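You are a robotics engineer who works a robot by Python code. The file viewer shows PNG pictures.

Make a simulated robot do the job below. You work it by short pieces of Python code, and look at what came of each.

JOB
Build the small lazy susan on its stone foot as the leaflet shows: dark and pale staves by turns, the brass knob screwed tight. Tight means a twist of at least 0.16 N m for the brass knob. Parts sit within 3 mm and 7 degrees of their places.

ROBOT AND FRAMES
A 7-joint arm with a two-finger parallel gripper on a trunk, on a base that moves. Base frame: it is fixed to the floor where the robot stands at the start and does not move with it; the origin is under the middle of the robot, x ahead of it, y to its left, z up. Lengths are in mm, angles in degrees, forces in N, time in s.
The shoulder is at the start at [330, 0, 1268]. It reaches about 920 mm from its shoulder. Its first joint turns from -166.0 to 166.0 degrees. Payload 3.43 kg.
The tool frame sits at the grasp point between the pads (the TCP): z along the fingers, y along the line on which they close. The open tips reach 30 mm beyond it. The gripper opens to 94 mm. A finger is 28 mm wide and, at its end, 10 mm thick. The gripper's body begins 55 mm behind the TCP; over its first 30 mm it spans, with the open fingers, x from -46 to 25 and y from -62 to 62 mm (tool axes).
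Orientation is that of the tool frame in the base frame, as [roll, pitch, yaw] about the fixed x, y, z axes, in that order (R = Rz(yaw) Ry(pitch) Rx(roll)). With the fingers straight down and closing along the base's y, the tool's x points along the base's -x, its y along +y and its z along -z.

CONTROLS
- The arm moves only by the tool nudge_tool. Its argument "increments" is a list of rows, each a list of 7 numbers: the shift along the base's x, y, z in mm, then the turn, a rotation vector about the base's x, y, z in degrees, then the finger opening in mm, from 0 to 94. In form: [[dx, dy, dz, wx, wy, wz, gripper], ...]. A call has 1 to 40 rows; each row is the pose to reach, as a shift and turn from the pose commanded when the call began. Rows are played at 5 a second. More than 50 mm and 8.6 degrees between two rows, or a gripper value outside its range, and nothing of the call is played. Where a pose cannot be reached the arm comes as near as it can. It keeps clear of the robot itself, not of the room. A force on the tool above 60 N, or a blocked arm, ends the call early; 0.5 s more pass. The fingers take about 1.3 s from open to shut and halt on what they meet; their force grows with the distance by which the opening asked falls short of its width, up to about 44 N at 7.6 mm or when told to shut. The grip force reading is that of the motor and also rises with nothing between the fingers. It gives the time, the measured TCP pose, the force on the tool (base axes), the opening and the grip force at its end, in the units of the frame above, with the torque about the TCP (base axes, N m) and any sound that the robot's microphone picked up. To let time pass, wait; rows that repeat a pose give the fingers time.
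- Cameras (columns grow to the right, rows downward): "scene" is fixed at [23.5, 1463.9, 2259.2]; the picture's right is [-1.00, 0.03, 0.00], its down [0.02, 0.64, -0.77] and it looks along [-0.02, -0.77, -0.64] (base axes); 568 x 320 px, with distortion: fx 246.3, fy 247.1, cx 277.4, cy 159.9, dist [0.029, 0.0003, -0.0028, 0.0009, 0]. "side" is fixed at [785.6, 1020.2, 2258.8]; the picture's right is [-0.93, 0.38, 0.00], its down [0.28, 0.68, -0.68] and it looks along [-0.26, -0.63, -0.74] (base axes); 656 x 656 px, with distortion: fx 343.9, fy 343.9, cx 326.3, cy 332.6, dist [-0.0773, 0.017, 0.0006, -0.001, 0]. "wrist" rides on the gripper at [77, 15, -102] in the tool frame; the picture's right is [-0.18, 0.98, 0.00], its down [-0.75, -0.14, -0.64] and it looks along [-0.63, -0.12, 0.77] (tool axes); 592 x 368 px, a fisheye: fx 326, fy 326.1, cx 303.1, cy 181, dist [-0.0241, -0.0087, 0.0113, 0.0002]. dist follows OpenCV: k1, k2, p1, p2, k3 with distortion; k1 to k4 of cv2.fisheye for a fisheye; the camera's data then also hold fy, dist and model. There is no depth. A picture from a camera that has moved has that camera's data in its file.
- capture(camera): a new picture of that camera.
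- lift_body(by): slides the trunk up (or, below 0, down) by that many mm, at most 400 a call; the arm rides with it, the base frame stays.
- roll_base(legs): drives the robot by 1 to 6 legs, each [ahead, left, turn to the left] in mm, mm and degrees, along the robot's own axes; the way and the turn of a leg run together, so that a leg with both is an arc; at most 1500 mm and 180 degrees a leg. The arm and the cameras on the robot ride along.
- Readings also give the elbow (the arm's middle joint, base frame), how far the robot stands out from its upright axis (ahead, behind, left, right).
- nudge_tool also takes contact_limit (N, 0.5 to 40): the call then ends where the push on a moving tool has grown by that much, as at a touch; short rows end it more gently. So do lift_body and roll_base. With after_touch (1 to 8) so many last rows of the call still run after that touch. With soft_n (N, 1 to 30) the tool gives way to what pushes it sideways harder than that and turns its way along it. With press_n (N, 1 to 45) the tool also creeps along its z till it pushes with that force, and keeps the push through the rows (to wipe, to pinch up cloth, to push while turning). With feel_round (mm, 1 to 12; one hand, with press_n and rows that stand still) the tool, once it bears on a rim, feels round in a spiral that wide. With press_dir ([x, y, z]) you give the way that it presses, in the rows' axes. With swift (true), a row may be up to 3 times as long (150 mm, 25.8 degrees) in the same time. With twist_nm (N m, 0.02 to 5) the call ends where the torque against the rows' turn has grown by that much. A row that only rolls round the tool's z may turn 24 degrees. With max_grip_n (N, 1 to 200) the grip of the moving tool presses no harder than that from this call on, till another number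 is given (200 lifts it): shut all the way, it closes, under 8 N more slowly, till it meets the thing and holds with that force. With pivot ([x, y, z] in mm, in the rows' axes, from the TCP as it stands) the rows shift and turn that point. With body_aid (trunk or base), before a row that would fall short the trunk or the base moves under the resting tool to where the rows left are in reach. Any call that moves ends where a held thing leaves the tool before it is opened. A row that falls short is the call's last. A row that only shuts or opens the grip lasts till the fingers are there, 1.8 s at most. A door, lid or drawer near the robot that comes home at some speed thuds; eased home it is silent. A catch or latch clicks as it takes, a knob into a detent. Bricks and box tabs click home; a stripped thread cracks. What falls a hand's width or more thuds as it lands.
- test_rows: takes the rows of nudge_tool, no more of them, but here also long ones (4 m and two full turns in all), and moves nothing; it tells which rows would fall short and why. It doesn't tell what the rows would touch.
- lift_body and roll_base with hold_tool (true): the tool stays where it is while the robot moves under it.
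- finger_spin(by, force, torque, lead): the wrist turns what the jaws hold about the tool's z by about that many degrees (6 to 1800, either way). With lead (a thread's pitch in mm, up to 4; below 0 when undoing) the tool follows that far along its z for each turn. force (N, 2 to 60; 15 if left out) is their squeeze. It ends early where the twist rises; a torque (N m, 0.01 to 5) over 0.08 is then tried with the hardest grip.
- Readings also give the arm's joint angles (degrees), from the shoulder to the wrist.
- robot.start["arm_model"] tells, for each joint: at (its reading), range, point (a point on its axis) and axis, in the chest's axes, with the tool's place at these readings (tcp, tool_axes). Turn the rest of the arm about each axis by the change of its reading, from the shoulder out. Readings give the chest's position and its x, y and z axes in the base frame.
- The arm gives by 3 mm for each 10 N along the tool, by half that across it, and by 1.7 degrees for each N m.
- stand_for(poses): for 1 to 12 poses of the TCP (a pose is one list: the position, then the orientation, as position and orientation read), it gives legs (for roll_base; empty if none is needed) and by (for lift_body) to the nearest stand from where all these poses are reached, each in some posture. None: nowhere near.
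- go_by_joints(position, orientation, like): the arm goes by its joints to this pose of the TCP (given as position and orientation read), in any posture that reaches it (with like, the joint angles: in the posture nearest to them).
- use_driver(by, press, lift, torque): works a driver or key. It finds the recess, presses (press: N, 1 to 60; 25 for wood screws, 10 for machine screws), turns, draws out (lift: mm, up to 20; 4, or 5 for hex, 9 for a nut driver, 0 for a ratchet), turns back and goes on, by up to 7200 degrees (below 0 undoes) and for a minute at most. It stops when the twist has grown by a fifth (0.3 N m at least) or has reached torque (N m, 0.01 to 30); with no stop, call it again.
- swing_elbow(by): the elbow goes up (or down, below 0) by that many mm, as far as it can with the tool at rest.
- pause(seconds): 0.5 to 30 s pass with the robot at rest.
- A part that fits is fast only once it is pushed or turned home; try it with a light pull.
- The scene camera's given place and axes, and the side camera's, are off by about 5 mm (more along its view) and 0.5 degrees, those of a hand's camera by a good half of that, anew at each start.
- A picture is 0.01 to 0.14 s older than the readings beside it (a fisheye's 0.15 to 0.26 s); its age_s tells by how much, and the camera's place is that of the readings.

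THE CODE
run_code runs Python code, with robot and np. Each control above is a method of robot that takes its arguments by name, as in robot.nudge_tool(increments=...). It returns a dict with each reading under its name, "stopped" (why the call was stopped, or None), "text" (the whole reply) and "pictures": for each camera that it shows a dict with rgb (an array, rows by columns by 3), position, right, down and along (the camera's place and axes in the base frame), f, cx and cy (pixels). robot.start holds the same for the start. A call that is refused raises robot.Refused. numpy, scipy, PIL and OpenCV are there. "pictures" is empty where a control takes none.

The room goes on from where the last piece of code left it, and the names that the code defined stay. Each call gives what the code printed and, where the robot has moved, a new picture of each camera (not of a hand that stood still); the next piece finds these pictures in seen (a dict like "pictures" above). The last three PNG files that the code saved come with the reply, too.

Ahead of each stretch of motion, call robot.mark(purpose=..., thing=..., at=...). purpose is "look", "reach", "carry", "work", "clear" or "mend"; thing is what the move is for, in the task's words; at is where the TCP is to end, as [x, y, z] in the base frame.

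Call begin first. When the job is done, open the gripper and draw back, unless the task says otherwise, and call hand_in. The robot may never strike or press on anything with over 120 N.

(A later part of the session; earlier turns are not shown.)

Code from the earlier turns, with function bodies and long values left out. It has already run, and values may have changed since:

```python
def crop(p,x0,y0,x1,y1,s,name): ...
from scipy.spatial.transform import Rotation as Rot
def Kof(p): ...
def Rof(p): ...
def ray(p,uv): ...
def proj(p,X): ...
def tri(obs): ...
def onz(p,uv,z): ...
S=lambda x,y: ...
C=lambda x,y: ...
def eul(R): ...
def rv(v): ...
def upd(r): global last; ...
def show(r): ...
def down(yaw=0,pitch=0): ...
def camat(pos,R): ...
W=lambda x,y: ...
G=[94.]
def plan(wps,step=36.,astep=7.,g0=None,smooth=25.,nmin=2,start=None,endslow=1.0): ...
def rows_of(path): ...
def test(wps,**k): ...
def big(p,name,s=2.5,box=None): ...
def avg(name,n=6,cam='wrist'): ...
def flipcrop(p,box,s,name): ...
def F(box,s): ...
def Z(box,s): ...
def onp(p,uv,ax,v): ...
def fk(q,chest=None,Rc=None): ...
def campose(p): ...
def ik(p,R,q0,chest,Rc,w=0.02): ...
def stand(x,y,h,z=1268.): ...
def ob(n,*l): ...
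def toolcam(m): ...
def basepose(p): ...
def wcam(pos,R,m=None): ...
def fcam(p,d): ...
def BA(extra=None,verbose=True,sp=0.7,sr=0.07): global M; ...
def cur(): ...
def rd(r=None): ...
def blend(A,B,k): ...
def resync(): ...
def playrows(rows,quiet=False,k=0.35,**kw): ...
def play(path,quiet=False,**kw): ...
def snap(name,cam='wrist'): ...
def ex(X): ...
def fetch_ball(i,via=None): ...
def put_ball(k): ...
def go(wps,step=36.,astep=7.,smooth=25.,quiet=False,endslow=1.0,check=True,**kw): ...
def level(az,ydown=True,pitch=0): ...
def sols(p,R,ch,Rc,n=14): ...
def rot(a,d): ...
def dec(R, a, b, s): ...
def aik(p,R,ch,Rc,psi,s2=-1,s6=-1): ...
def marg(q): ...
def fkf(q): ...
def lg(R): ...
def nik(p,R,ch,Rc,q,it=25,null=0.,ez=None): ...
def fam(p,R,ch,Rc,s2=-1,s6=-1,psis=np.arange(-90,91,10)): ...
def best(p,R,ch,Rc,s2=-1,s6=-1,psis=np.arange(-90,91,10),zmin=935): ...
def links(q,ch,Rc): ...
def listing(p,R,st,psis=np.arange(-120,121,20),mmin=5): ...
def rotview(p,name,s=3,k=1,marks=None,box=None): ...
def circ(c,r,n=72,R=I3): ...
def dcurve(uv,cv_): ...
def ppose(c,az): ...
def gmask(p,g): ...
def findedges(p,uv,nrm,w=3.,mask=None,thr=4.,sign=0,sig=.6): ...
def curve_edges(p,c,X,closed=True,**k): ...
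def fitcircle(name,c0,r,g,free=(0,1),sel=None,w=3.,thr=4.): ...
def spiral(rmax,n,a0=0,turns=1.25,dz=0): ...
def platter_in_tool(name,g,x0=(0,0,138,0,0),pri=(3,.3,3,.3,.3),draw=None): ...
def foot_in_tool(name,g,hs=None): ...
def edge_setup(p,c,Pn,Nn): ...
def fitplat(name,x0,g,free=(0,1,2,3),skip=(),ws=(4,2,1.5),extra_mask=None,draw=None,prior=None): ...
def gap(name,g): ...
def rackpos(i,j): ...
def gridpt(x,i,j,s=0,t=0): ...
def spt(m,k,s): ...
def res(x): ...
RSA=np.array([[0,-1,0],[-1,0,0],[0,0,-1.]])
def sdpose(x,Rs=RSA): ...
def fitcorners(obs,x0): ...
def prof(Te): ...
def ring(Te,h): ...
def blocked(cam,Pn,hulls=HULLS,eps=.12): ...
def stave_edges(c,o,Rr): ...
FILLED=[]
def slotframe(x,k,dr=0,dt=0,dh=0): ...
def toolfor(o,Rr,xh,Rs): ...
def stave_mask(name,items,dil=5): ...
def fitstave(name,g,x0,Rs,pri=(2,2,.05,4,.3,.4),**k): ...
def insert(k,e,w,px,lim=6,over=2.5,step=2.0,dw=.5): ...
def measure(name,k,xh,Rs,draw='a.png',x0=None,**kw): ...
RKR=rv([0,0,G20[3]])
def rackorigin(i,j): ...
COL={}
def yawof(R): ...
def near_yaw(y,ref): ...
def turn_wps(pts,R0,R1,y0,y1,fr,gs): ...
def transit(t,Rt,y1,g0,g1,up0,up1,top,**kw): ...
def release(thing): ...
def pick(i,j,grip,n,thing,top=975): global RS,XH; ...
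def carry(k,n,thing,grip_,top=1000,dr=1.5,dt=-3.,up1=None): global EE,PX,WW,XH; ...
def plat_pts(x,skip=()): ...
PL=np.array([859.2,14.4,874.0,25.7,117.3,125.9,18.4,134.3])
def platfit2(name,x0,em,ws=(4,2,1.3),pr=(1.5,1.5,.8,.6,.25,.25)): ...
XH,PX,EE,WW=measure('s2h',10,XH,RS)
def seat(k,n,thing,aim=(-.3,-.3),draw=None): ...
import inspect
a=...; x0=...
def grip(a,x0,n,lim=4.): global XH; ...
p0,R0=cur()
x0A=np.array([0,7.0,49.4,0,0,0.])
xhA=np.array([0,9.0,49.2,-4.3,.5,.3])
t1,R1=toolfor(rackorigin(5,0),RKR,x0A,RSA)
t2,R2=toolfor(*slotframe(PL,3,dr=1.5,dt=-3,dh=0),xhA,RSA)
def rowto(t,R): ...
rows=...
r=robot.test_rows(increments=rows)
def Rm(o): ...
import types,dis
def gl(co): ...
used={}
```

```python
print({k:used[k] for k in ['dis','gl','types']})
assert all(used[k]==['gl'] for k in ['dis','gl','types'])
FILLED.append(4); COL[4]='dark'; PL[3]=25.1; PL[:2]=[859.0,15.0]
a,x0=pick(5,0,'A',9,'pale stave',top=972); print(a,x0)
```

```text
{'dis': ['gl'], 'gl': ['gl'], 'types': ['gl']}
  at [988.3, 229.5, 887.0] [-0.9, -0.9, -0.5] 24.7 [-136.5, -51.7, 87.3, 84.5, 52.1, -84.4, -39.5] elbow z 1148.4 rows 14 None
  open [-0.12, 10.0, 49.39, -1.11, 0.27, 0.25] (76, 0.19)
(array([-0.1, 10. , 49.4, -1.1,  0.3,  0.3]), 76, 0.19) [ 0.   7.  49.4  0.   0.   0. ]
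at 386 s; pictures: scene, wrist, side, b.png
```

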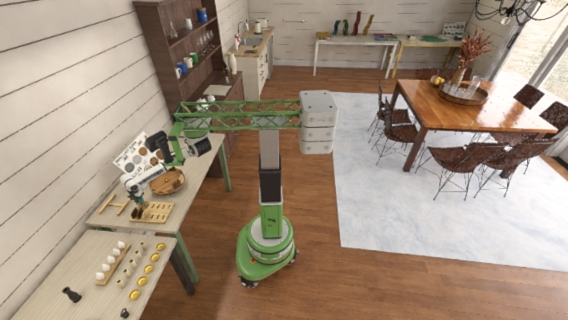

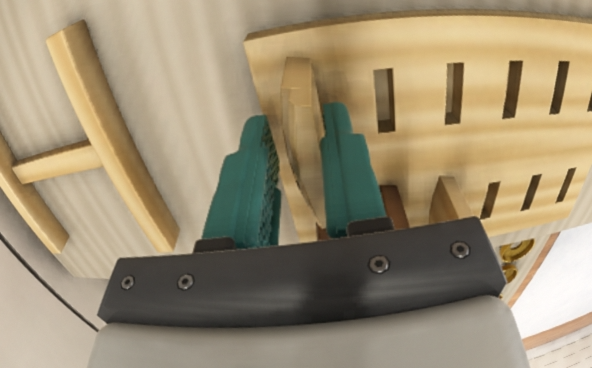

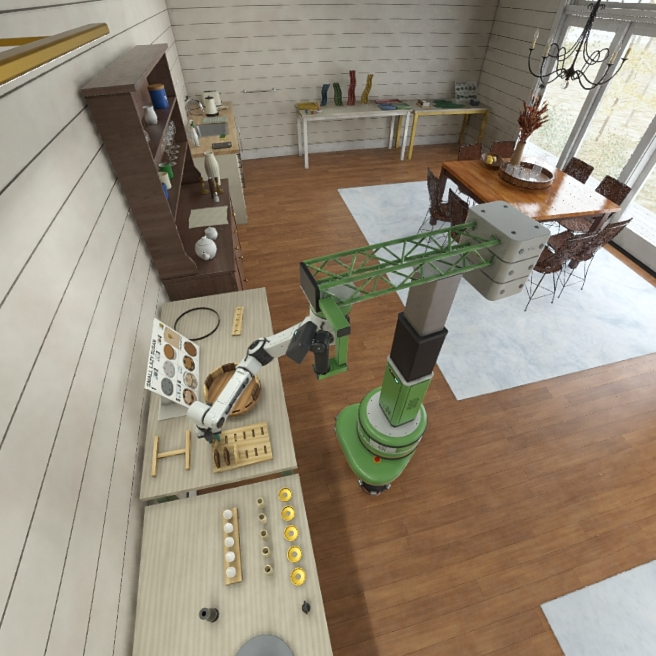

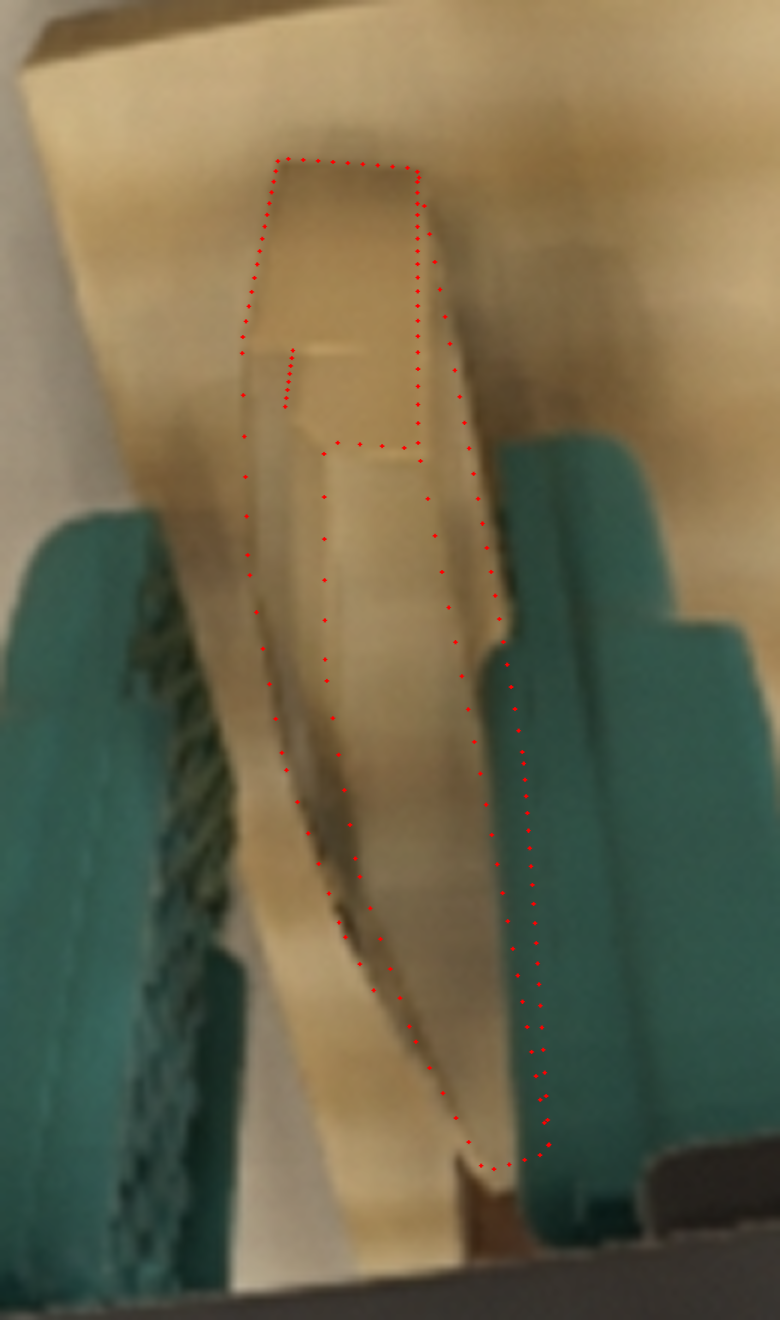

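```python
if grip(a,x0,9):
    carry(3,9,'pale stave','A',top=982,dr=1.5,dt=-3.5)
    print(np.round(EE,2),np.round(WW,2),np.round(PX,1))
```

```text
centre [-0.2  2.1 21.5]
  shut 15.6 26.2 [0.6, -0.5, 1.8] [-0.44, 9.06, 49.2, -4.33, 0.56, 0.74] (92, 0.26)
  at [811.5, 129.1, 942.6] [0.7, 0.2, -0.2] 15.6 [-96.6, -56.4, 68.6, 122.7, 55.2, -91.7, -160.5] elbow z 1163.3 rows 24 None
s9h hand [-0.06, 9.07, 49.19, -4.46, 0.52, 0.63] (96, 0.36) platter [858.31, 14.56, 874.65, 25.02] ((22, 2, 70, [-0.06, -0.15]), 0.28) | off radial,tang,up [1.96, -5.27, 18.73] turn [0.18, 0.15, 0.0]
[ 2.  -5.3 18.7] [0.2 0.1 0. ] [858.3  14.6 874.7  25.  117.3 125.9  18.4 134.3]
at 393 s; pictures: scene, wrist, side, c.png, a.png
```

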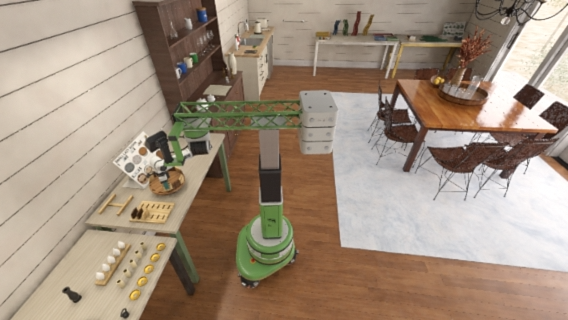

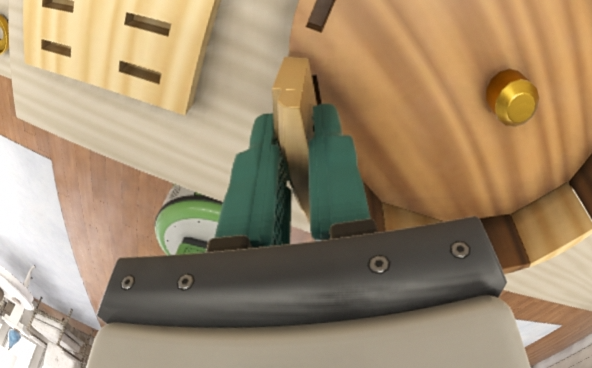

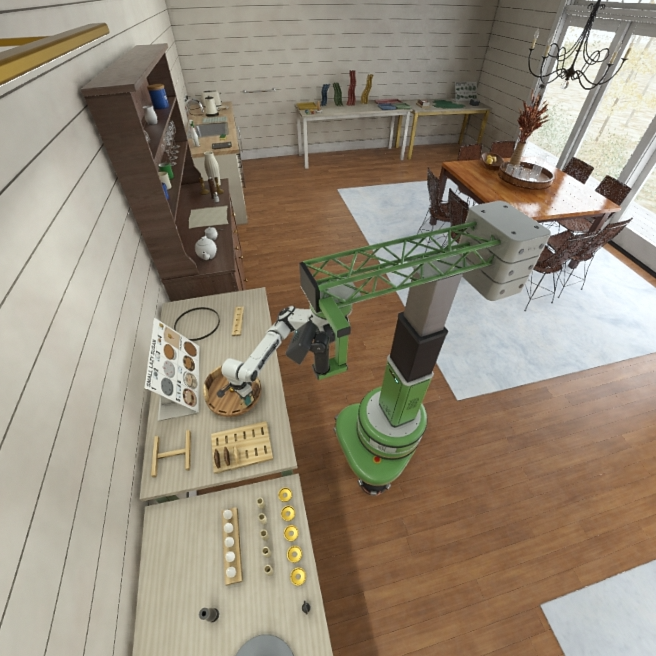

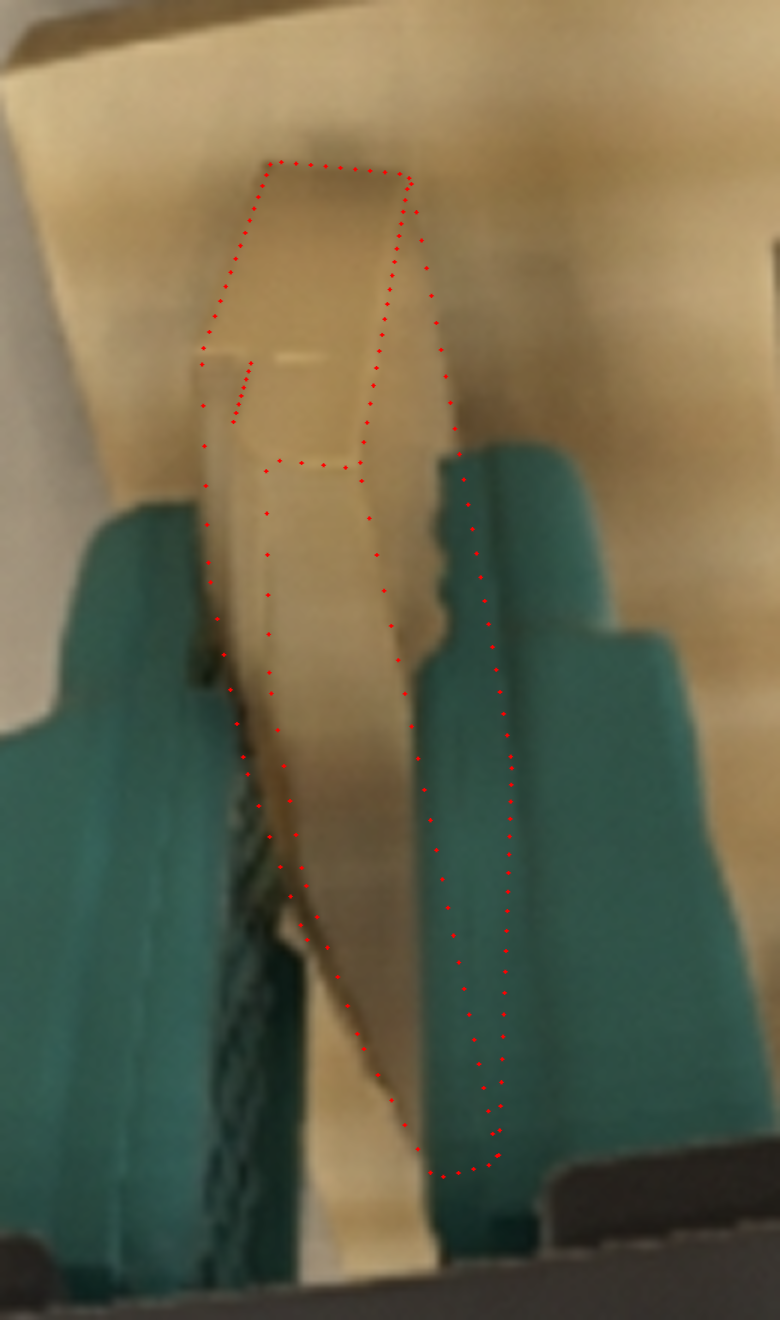

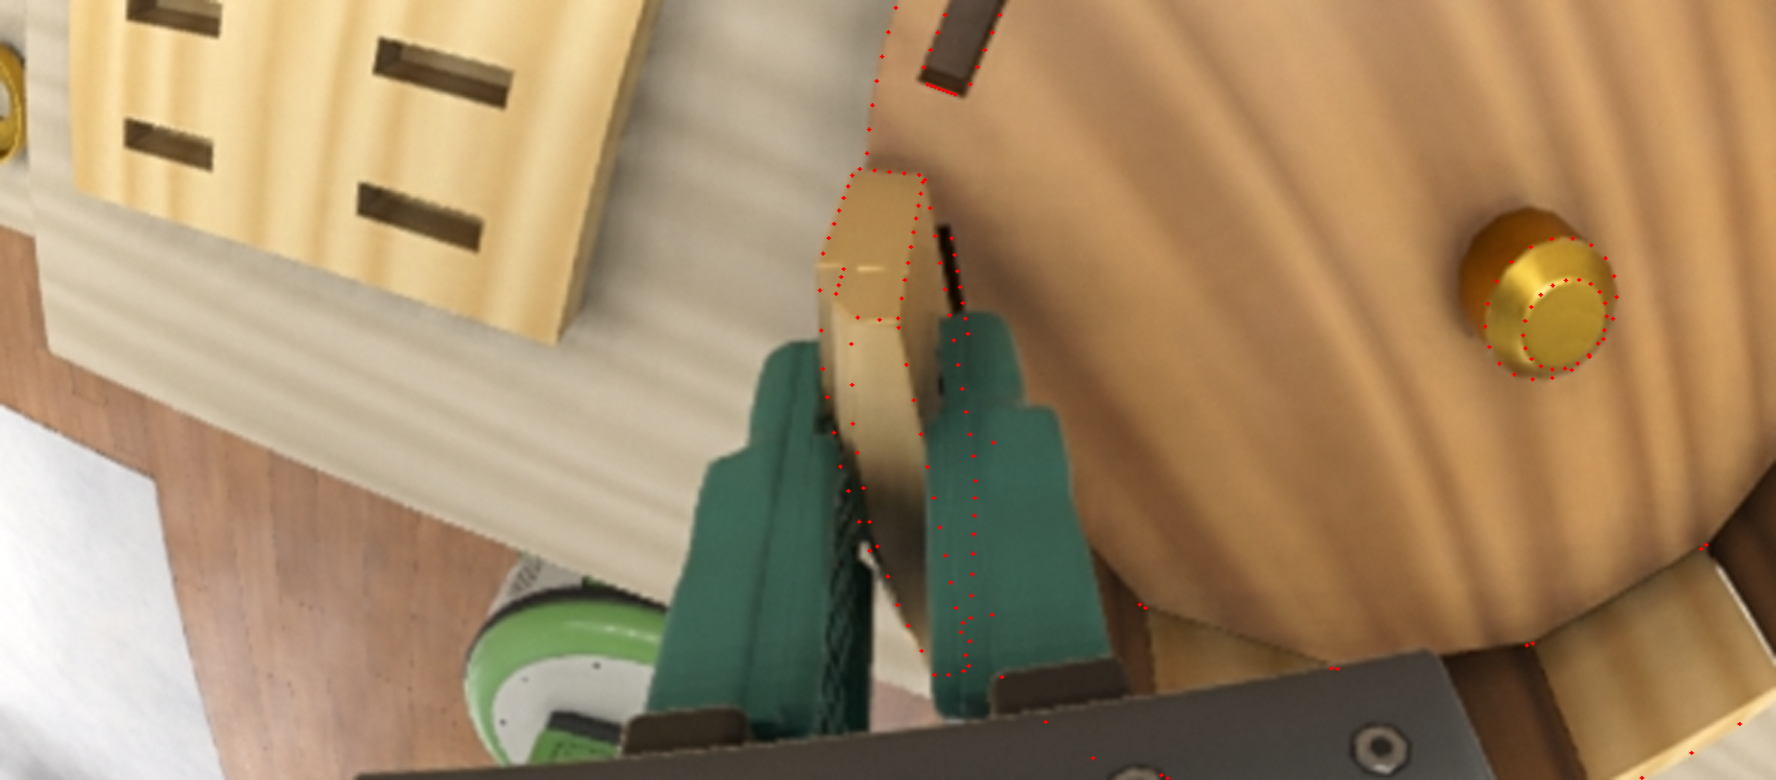

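```python
ok,e,px=seat(3,9,'pale stave',draw='a.png'); print(ok,np.round(e,2))
_rackorigin0=rackorigin
def rackorigin(i,j): return _rackorigin0(i,j)-RKR[:,0]*{3:1.5,4:2.2,5:2.4}.get(i,0)
print(RKR[:,0],rackorigin(4,1))
if ok:
    release('pale stave'); FILLED.append(3); COL[3]='pale'; PL[3]=.5*PL[3]+.5*px[3]
    a,x0=pick(4,1,'A',10,'dark stave',top=972); print(a)
```

```text
seat [807.5, 123.4, 924.2] [0.2, 0.5, 0.2] [0.02, -0.02, 0.01] stopped in row 12: t went 18.2
s9i hand [-0.01, 9.12, 49.18, -4.7, 0.6, 0.75] (96, 0.35) platter [858.45, 14.45, 874.49, 25.13] ((17, 6, 73, [0.12, -0.1]), 0.2) | off radial,tang,up [-0.69, -0.67, -0.36] turn [-0.18, 0.31, -0.25]
True [-0.7 -0.7 -0.4]
[ 1.  -0.1 -0. ] [949.9 324.5 838.9]
  at [956.3, 324.6, 888.4] [0.4, -0.1, -0.4] 24.5 [-143.5, -43.0, 93.2, 90.0, 43.0, -92.0, -32.3] elbow z 1108.0 rows 23 None
  open [0.17, 7.85, 49.38, 0.15, 0.34, 0.66] (111, 0.34)
(array([ 0.2,  7.8, 49.4,  0.1,  0.3,  0.7]), 111, 0.34)
at 402 s; pictures: scene, wrist, side, a.png, b.png
```

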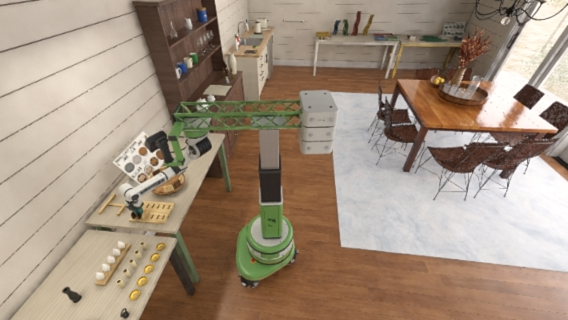

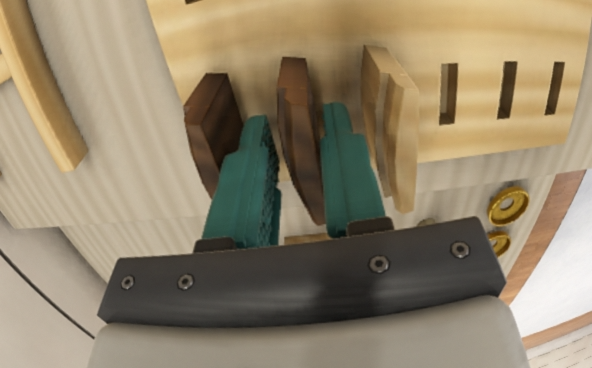

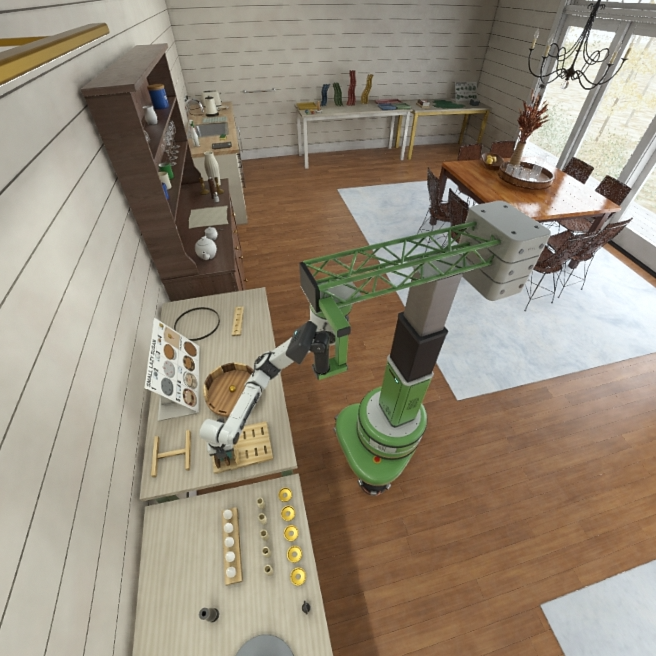

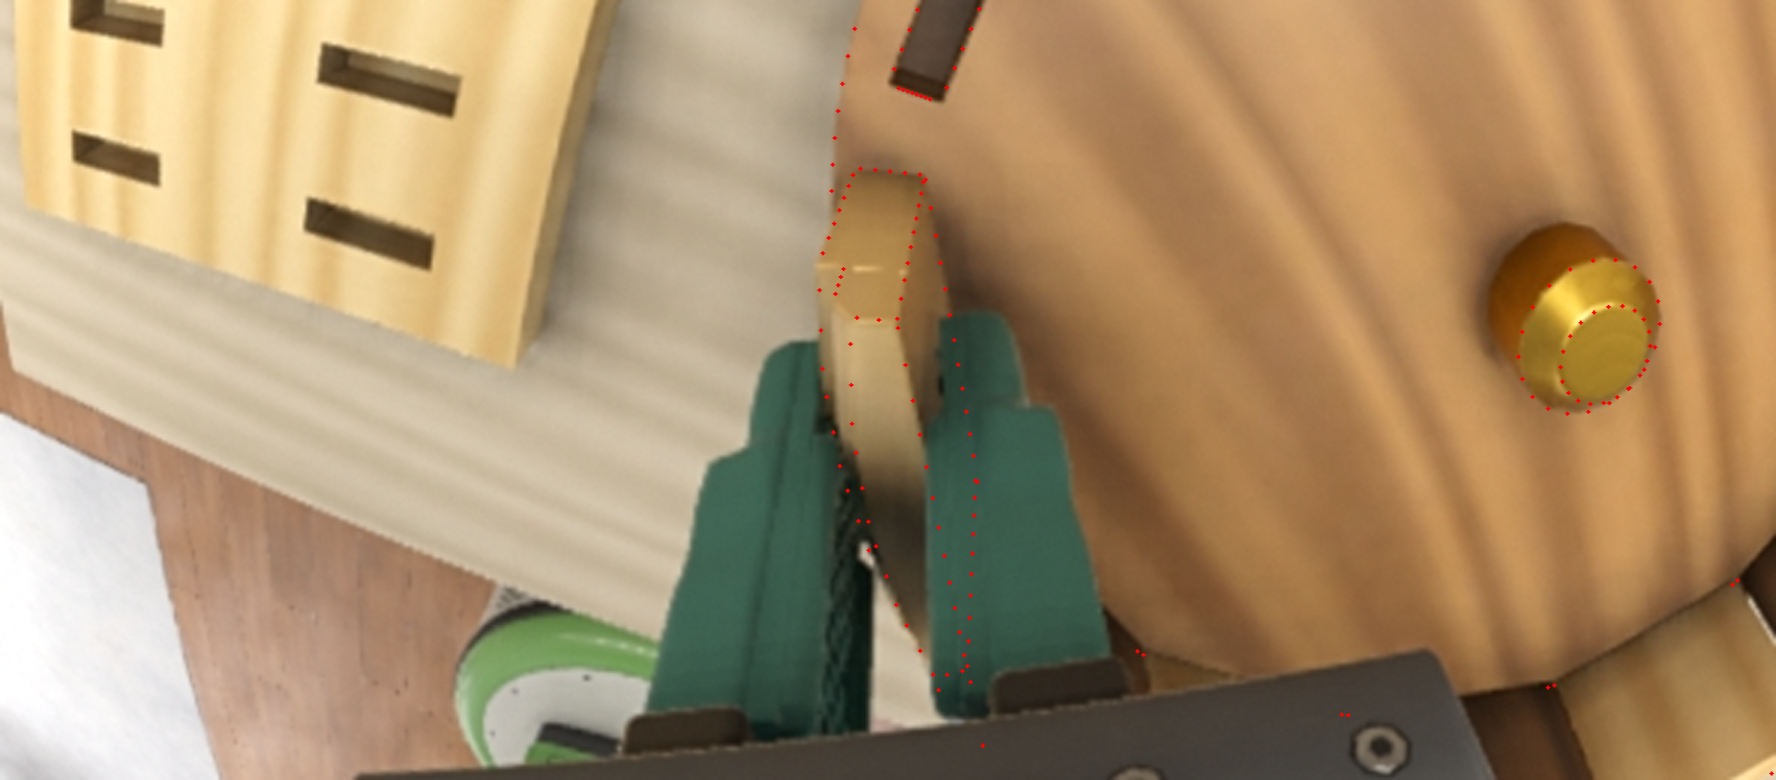

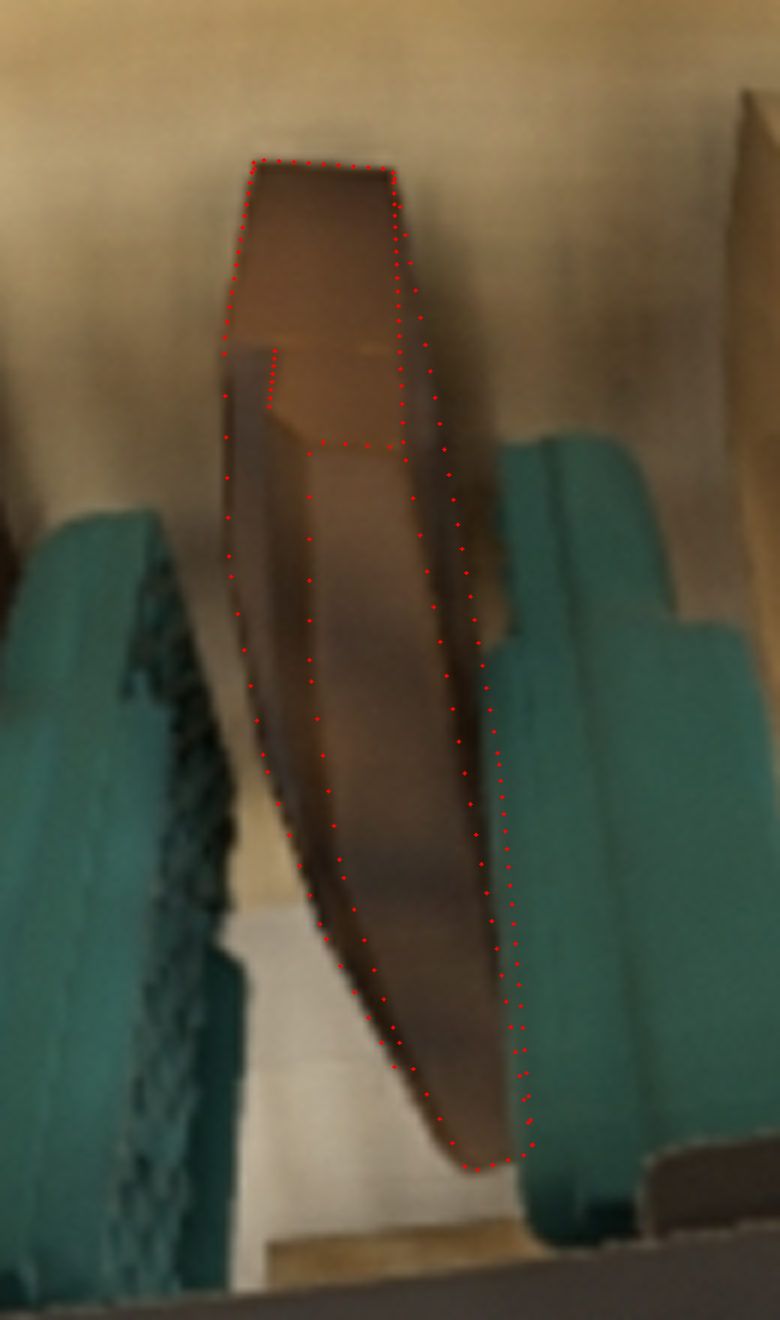

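```python
if grip(a,x0,10):
    carry(2,10,'dark stave','A',top=982,dr=1.5,dt=-2.5)
    print(np.round(EE,2),np.round(WW,2),np.round(PX,1))
```

```text
centre [ 0.1  0.6 21.4]
  shut 15.8 25.9 [0.4, -0.7, 0.8] [-0.12, 9.1, 49.19, -4.2, 0.68, 0.11] (88, 0.29)
  at [873.3, 137.2, 941.2] [-0.3, -1.1, -0.5] 15.8 [-105.5, -53.1, 77.3, 113.1, 54.9, -91.6, -133.7] elbow z 1150.1 rows 19 None
s10h hand [-0.02, 9.42, 49.18, -4.51, 0.69, -0.32] (84, 0.24) platter [858.45, 15.1, 874.29, 25.22] ((22, 1, 71, [-0.06, -0.17]), 0.3) | off radial,tang,up [1.21, -4.22, 17.6] turn [0.01, 0.26, 0.4]
[ 1.2 -4.2 17.6] [0.  0.3 0.4] [858.5  15.1 874.3  25.2 117.3 125.9  18.4 134.3]
at 408 s; pictures: scene, wrist, side, c.png, a.png
```

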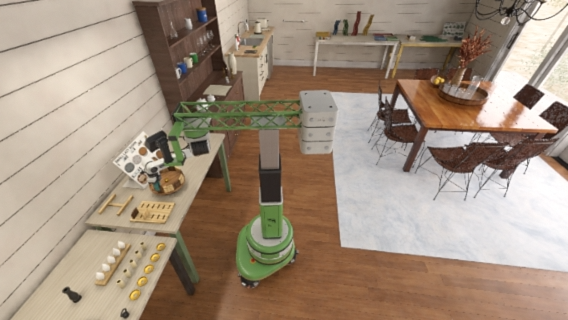

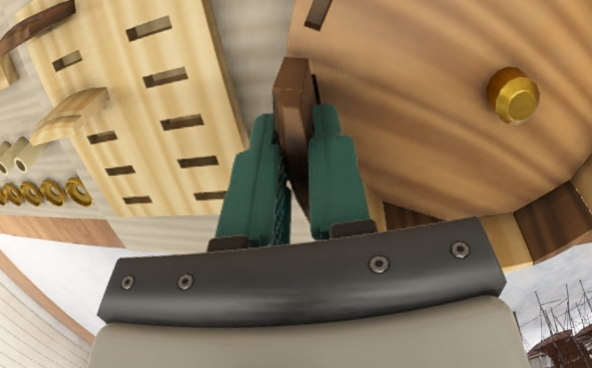

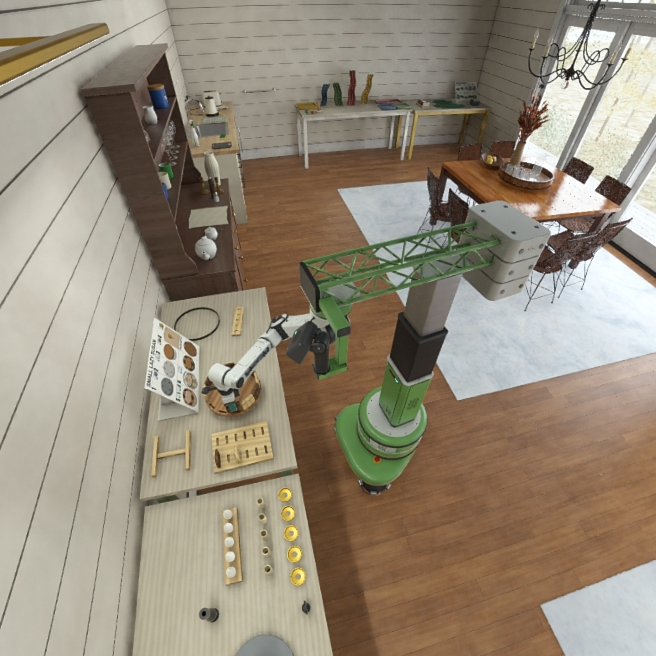

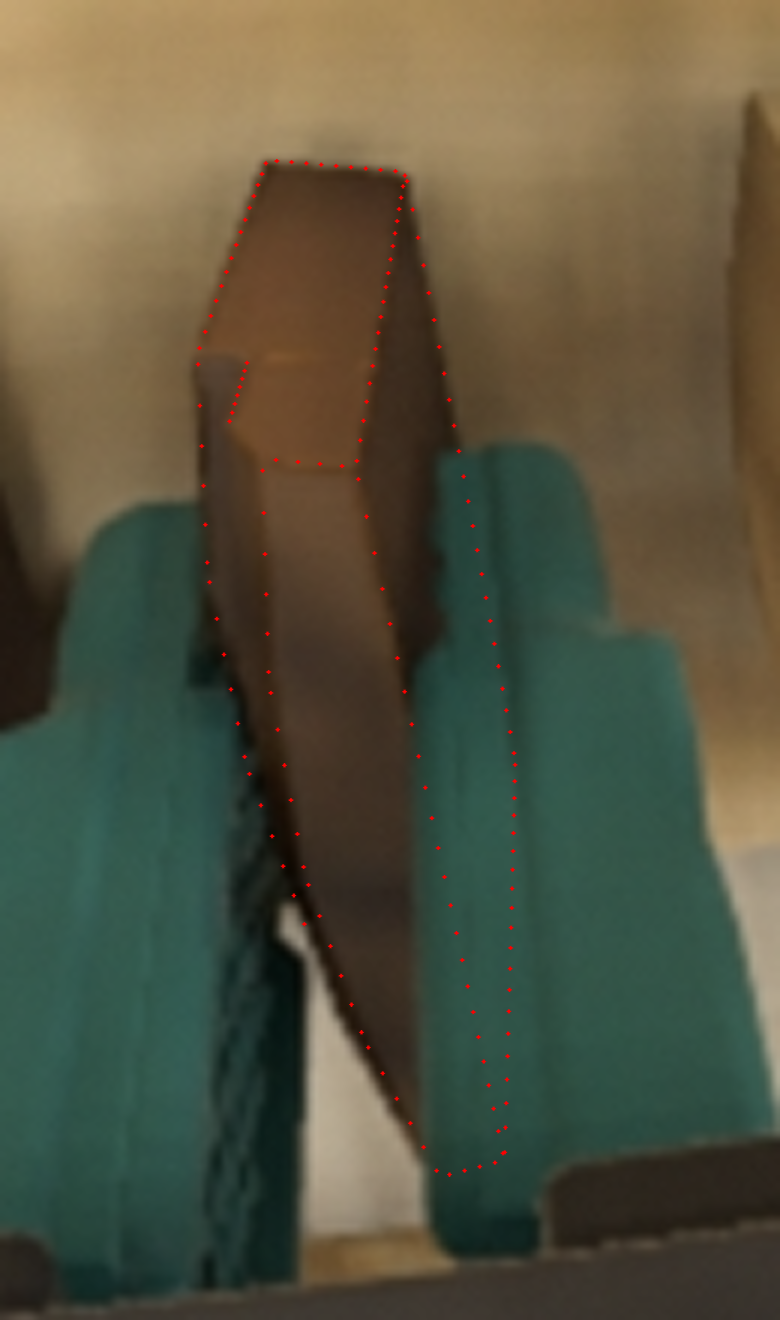

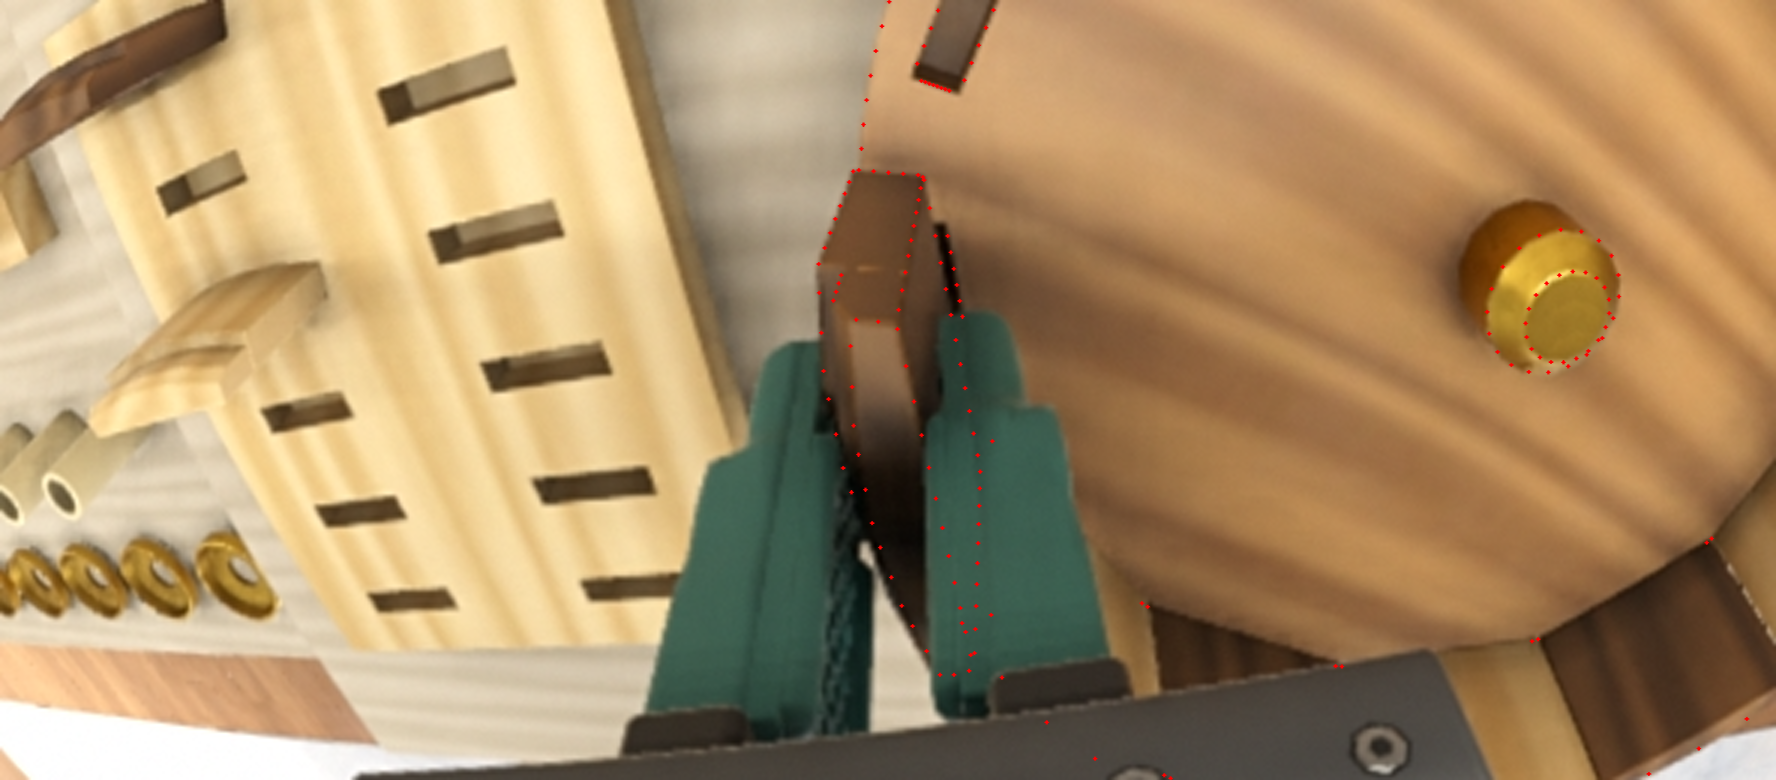

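```python
ok,e,px=seat(2,10,'dark stave',draw='a.png'); print(ok,np.round(e,2))
if ok:
    release('dark stave'); FILLED.append(2); COL[2]='dark'; PL[3]=.5*PL[3]+.5*px[3]
    a,x0=pick(3,1,'A',11,'pale stave',top=972); print(a)
```

```text
seat [869.9, 136.2, 925.2] [-0.1, -0.8, 2.5] [-0.02, -0.11, 0.0] stopped in row 11: t went 16.7
s10i hand [0.06, 9.57, 49.18, -4.69, 0.9, -0.59] (86, 0.26) platter [859.45, 15.19, 876.1, 25.42] ((17, 3, 73, [0.07, -0.2]), 0.35) | off radial,tang,up [-0.72, -0.5, -0.94] turn [-0.35, 0.42, 0.47]
True [-0.7 -0.5 -0.9]
  at [917.4, 329.5, 886.9] [-0.4, 1.2, 0.2] 24.6 [-137.2, -42.5, 85.3, 98.5, 42.5, -93.1, -26.3] elbow z 1103.0 rows 19 None
  open [-0.71, 10.39, 49.4, -0.76, 0.65, -0.0] (90, 0.25)
(array([-0.7, 10.4, 49.4, -0.8,  0.7, -0. ]), 90, 0.25)
at 416 s; pictures: scene, wrist, side, a.png, b.png
```

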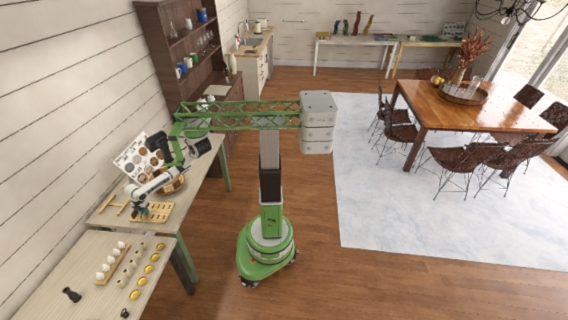

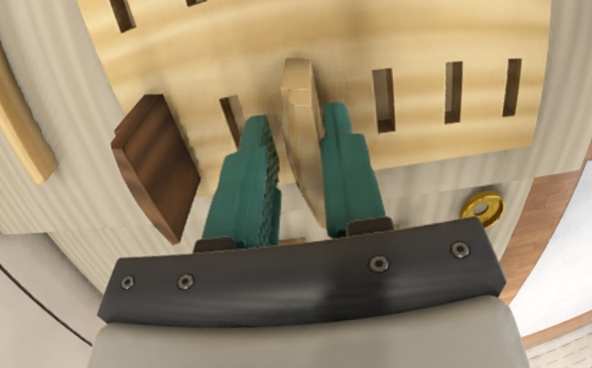

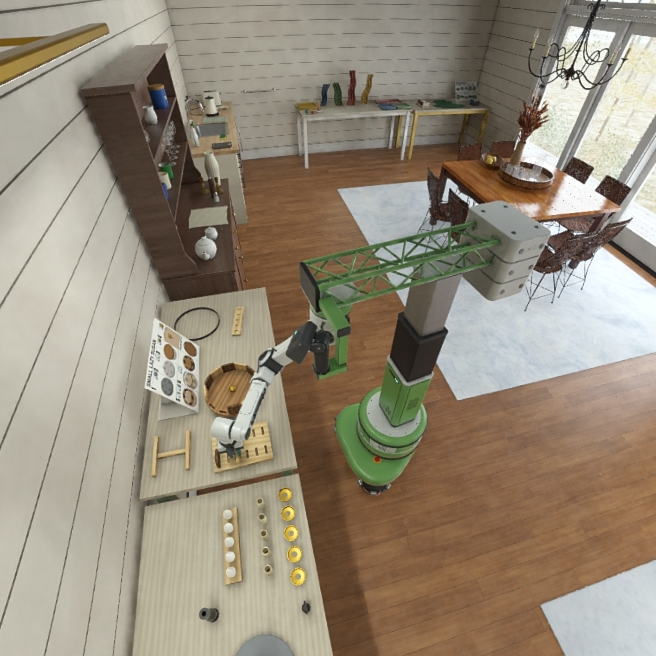

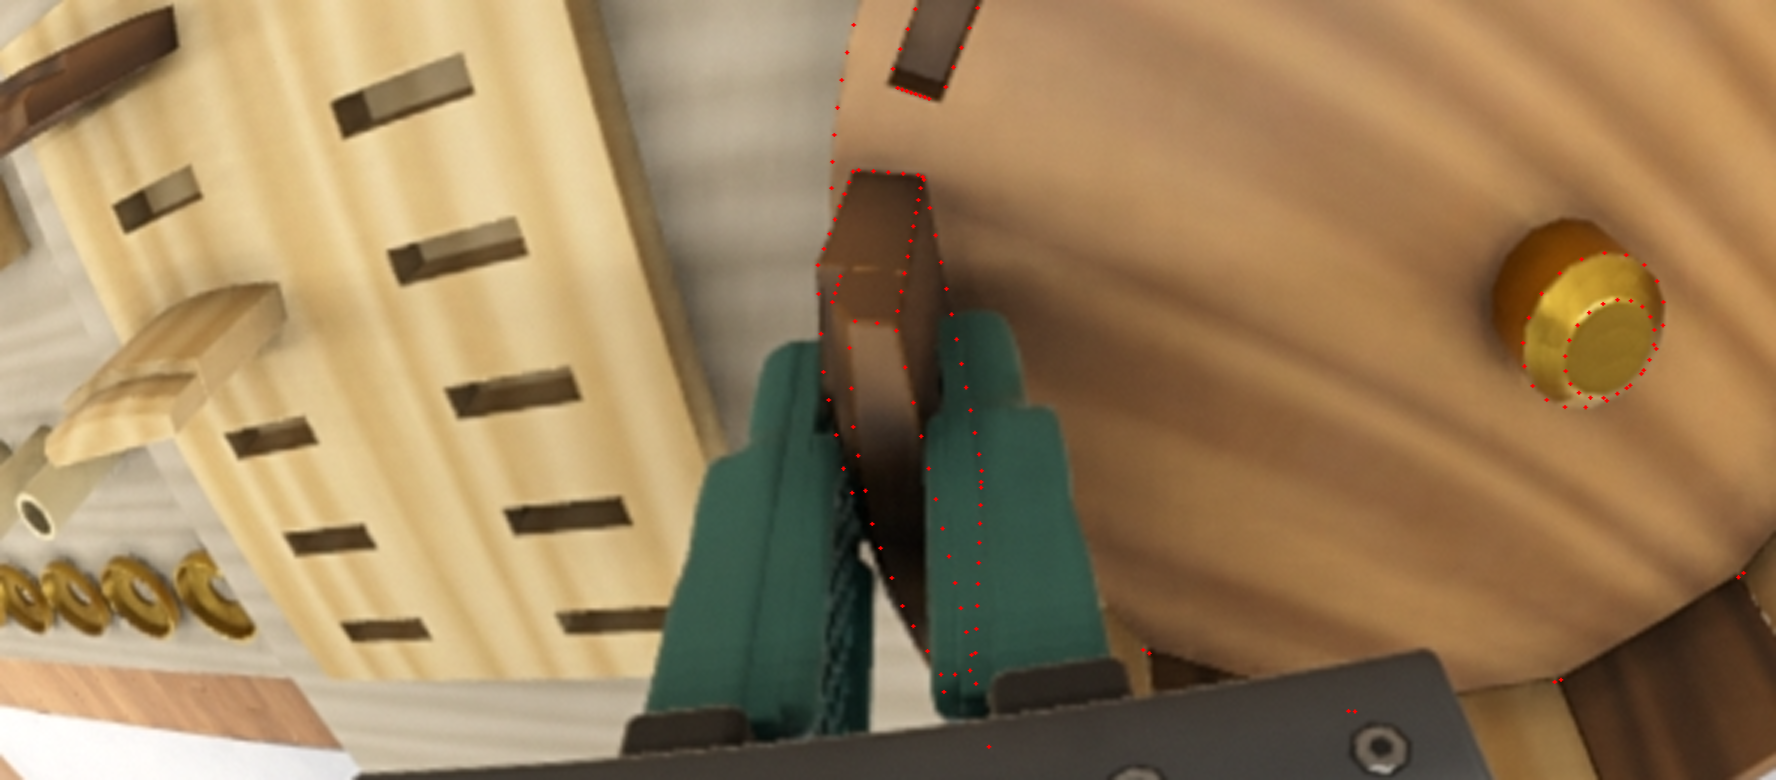

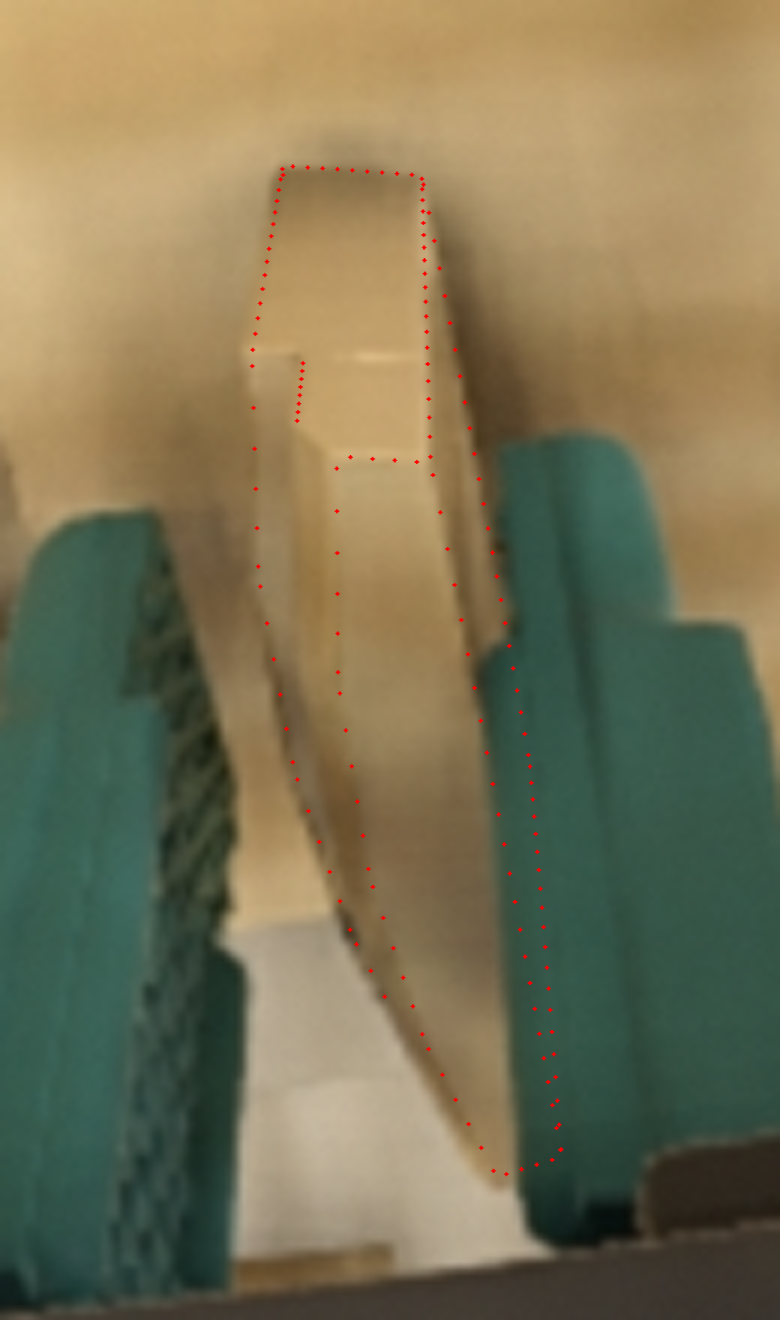

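```python
if grip(a,x0,11):
    carry(1,11,'pale stave','A',top=982,dr=1.5,dt=-2.5)
    print(np.round(EE,2),np.round(WW,2),np.round(PX,1))
```

```text
centre [-1.   2.7 21.5]
  shut 15.9 26.1 [2.0, 0.7, 0.7] [-0.12, 8.79, 49.19, -3.87, 0.23, 0.16] (86, 0.35)
  at [932.0, 114.6, 940.0] [0.6, -0.4, -0.2] 15.8 [-112.9, -52.0, 85.8, 101.7, 53.7, -90.5, -110.7] elbow z 1147.4 rows 15 None
s11h hand [-0.05, 8.81, 49.18, -4.27, 0.37, 0.26] (90, 0.31) platter [859.31, 15.15, 874.98, 25.78] ((22, 2, 66, [-0.16, -0.11]), 0.37) | off radial,tang,up [1.14, -3.52, 16.85] turn [-0.02, 0.4, -0.59]
[ 1.1 -3.5 16.9] [-0.   0.4 -0.6] [859.3  15.1 875.   25.8 117.3 125.9  18.4 134.3]
at 421 s; pictures: scene, wrist, side, c.png, a.png
```

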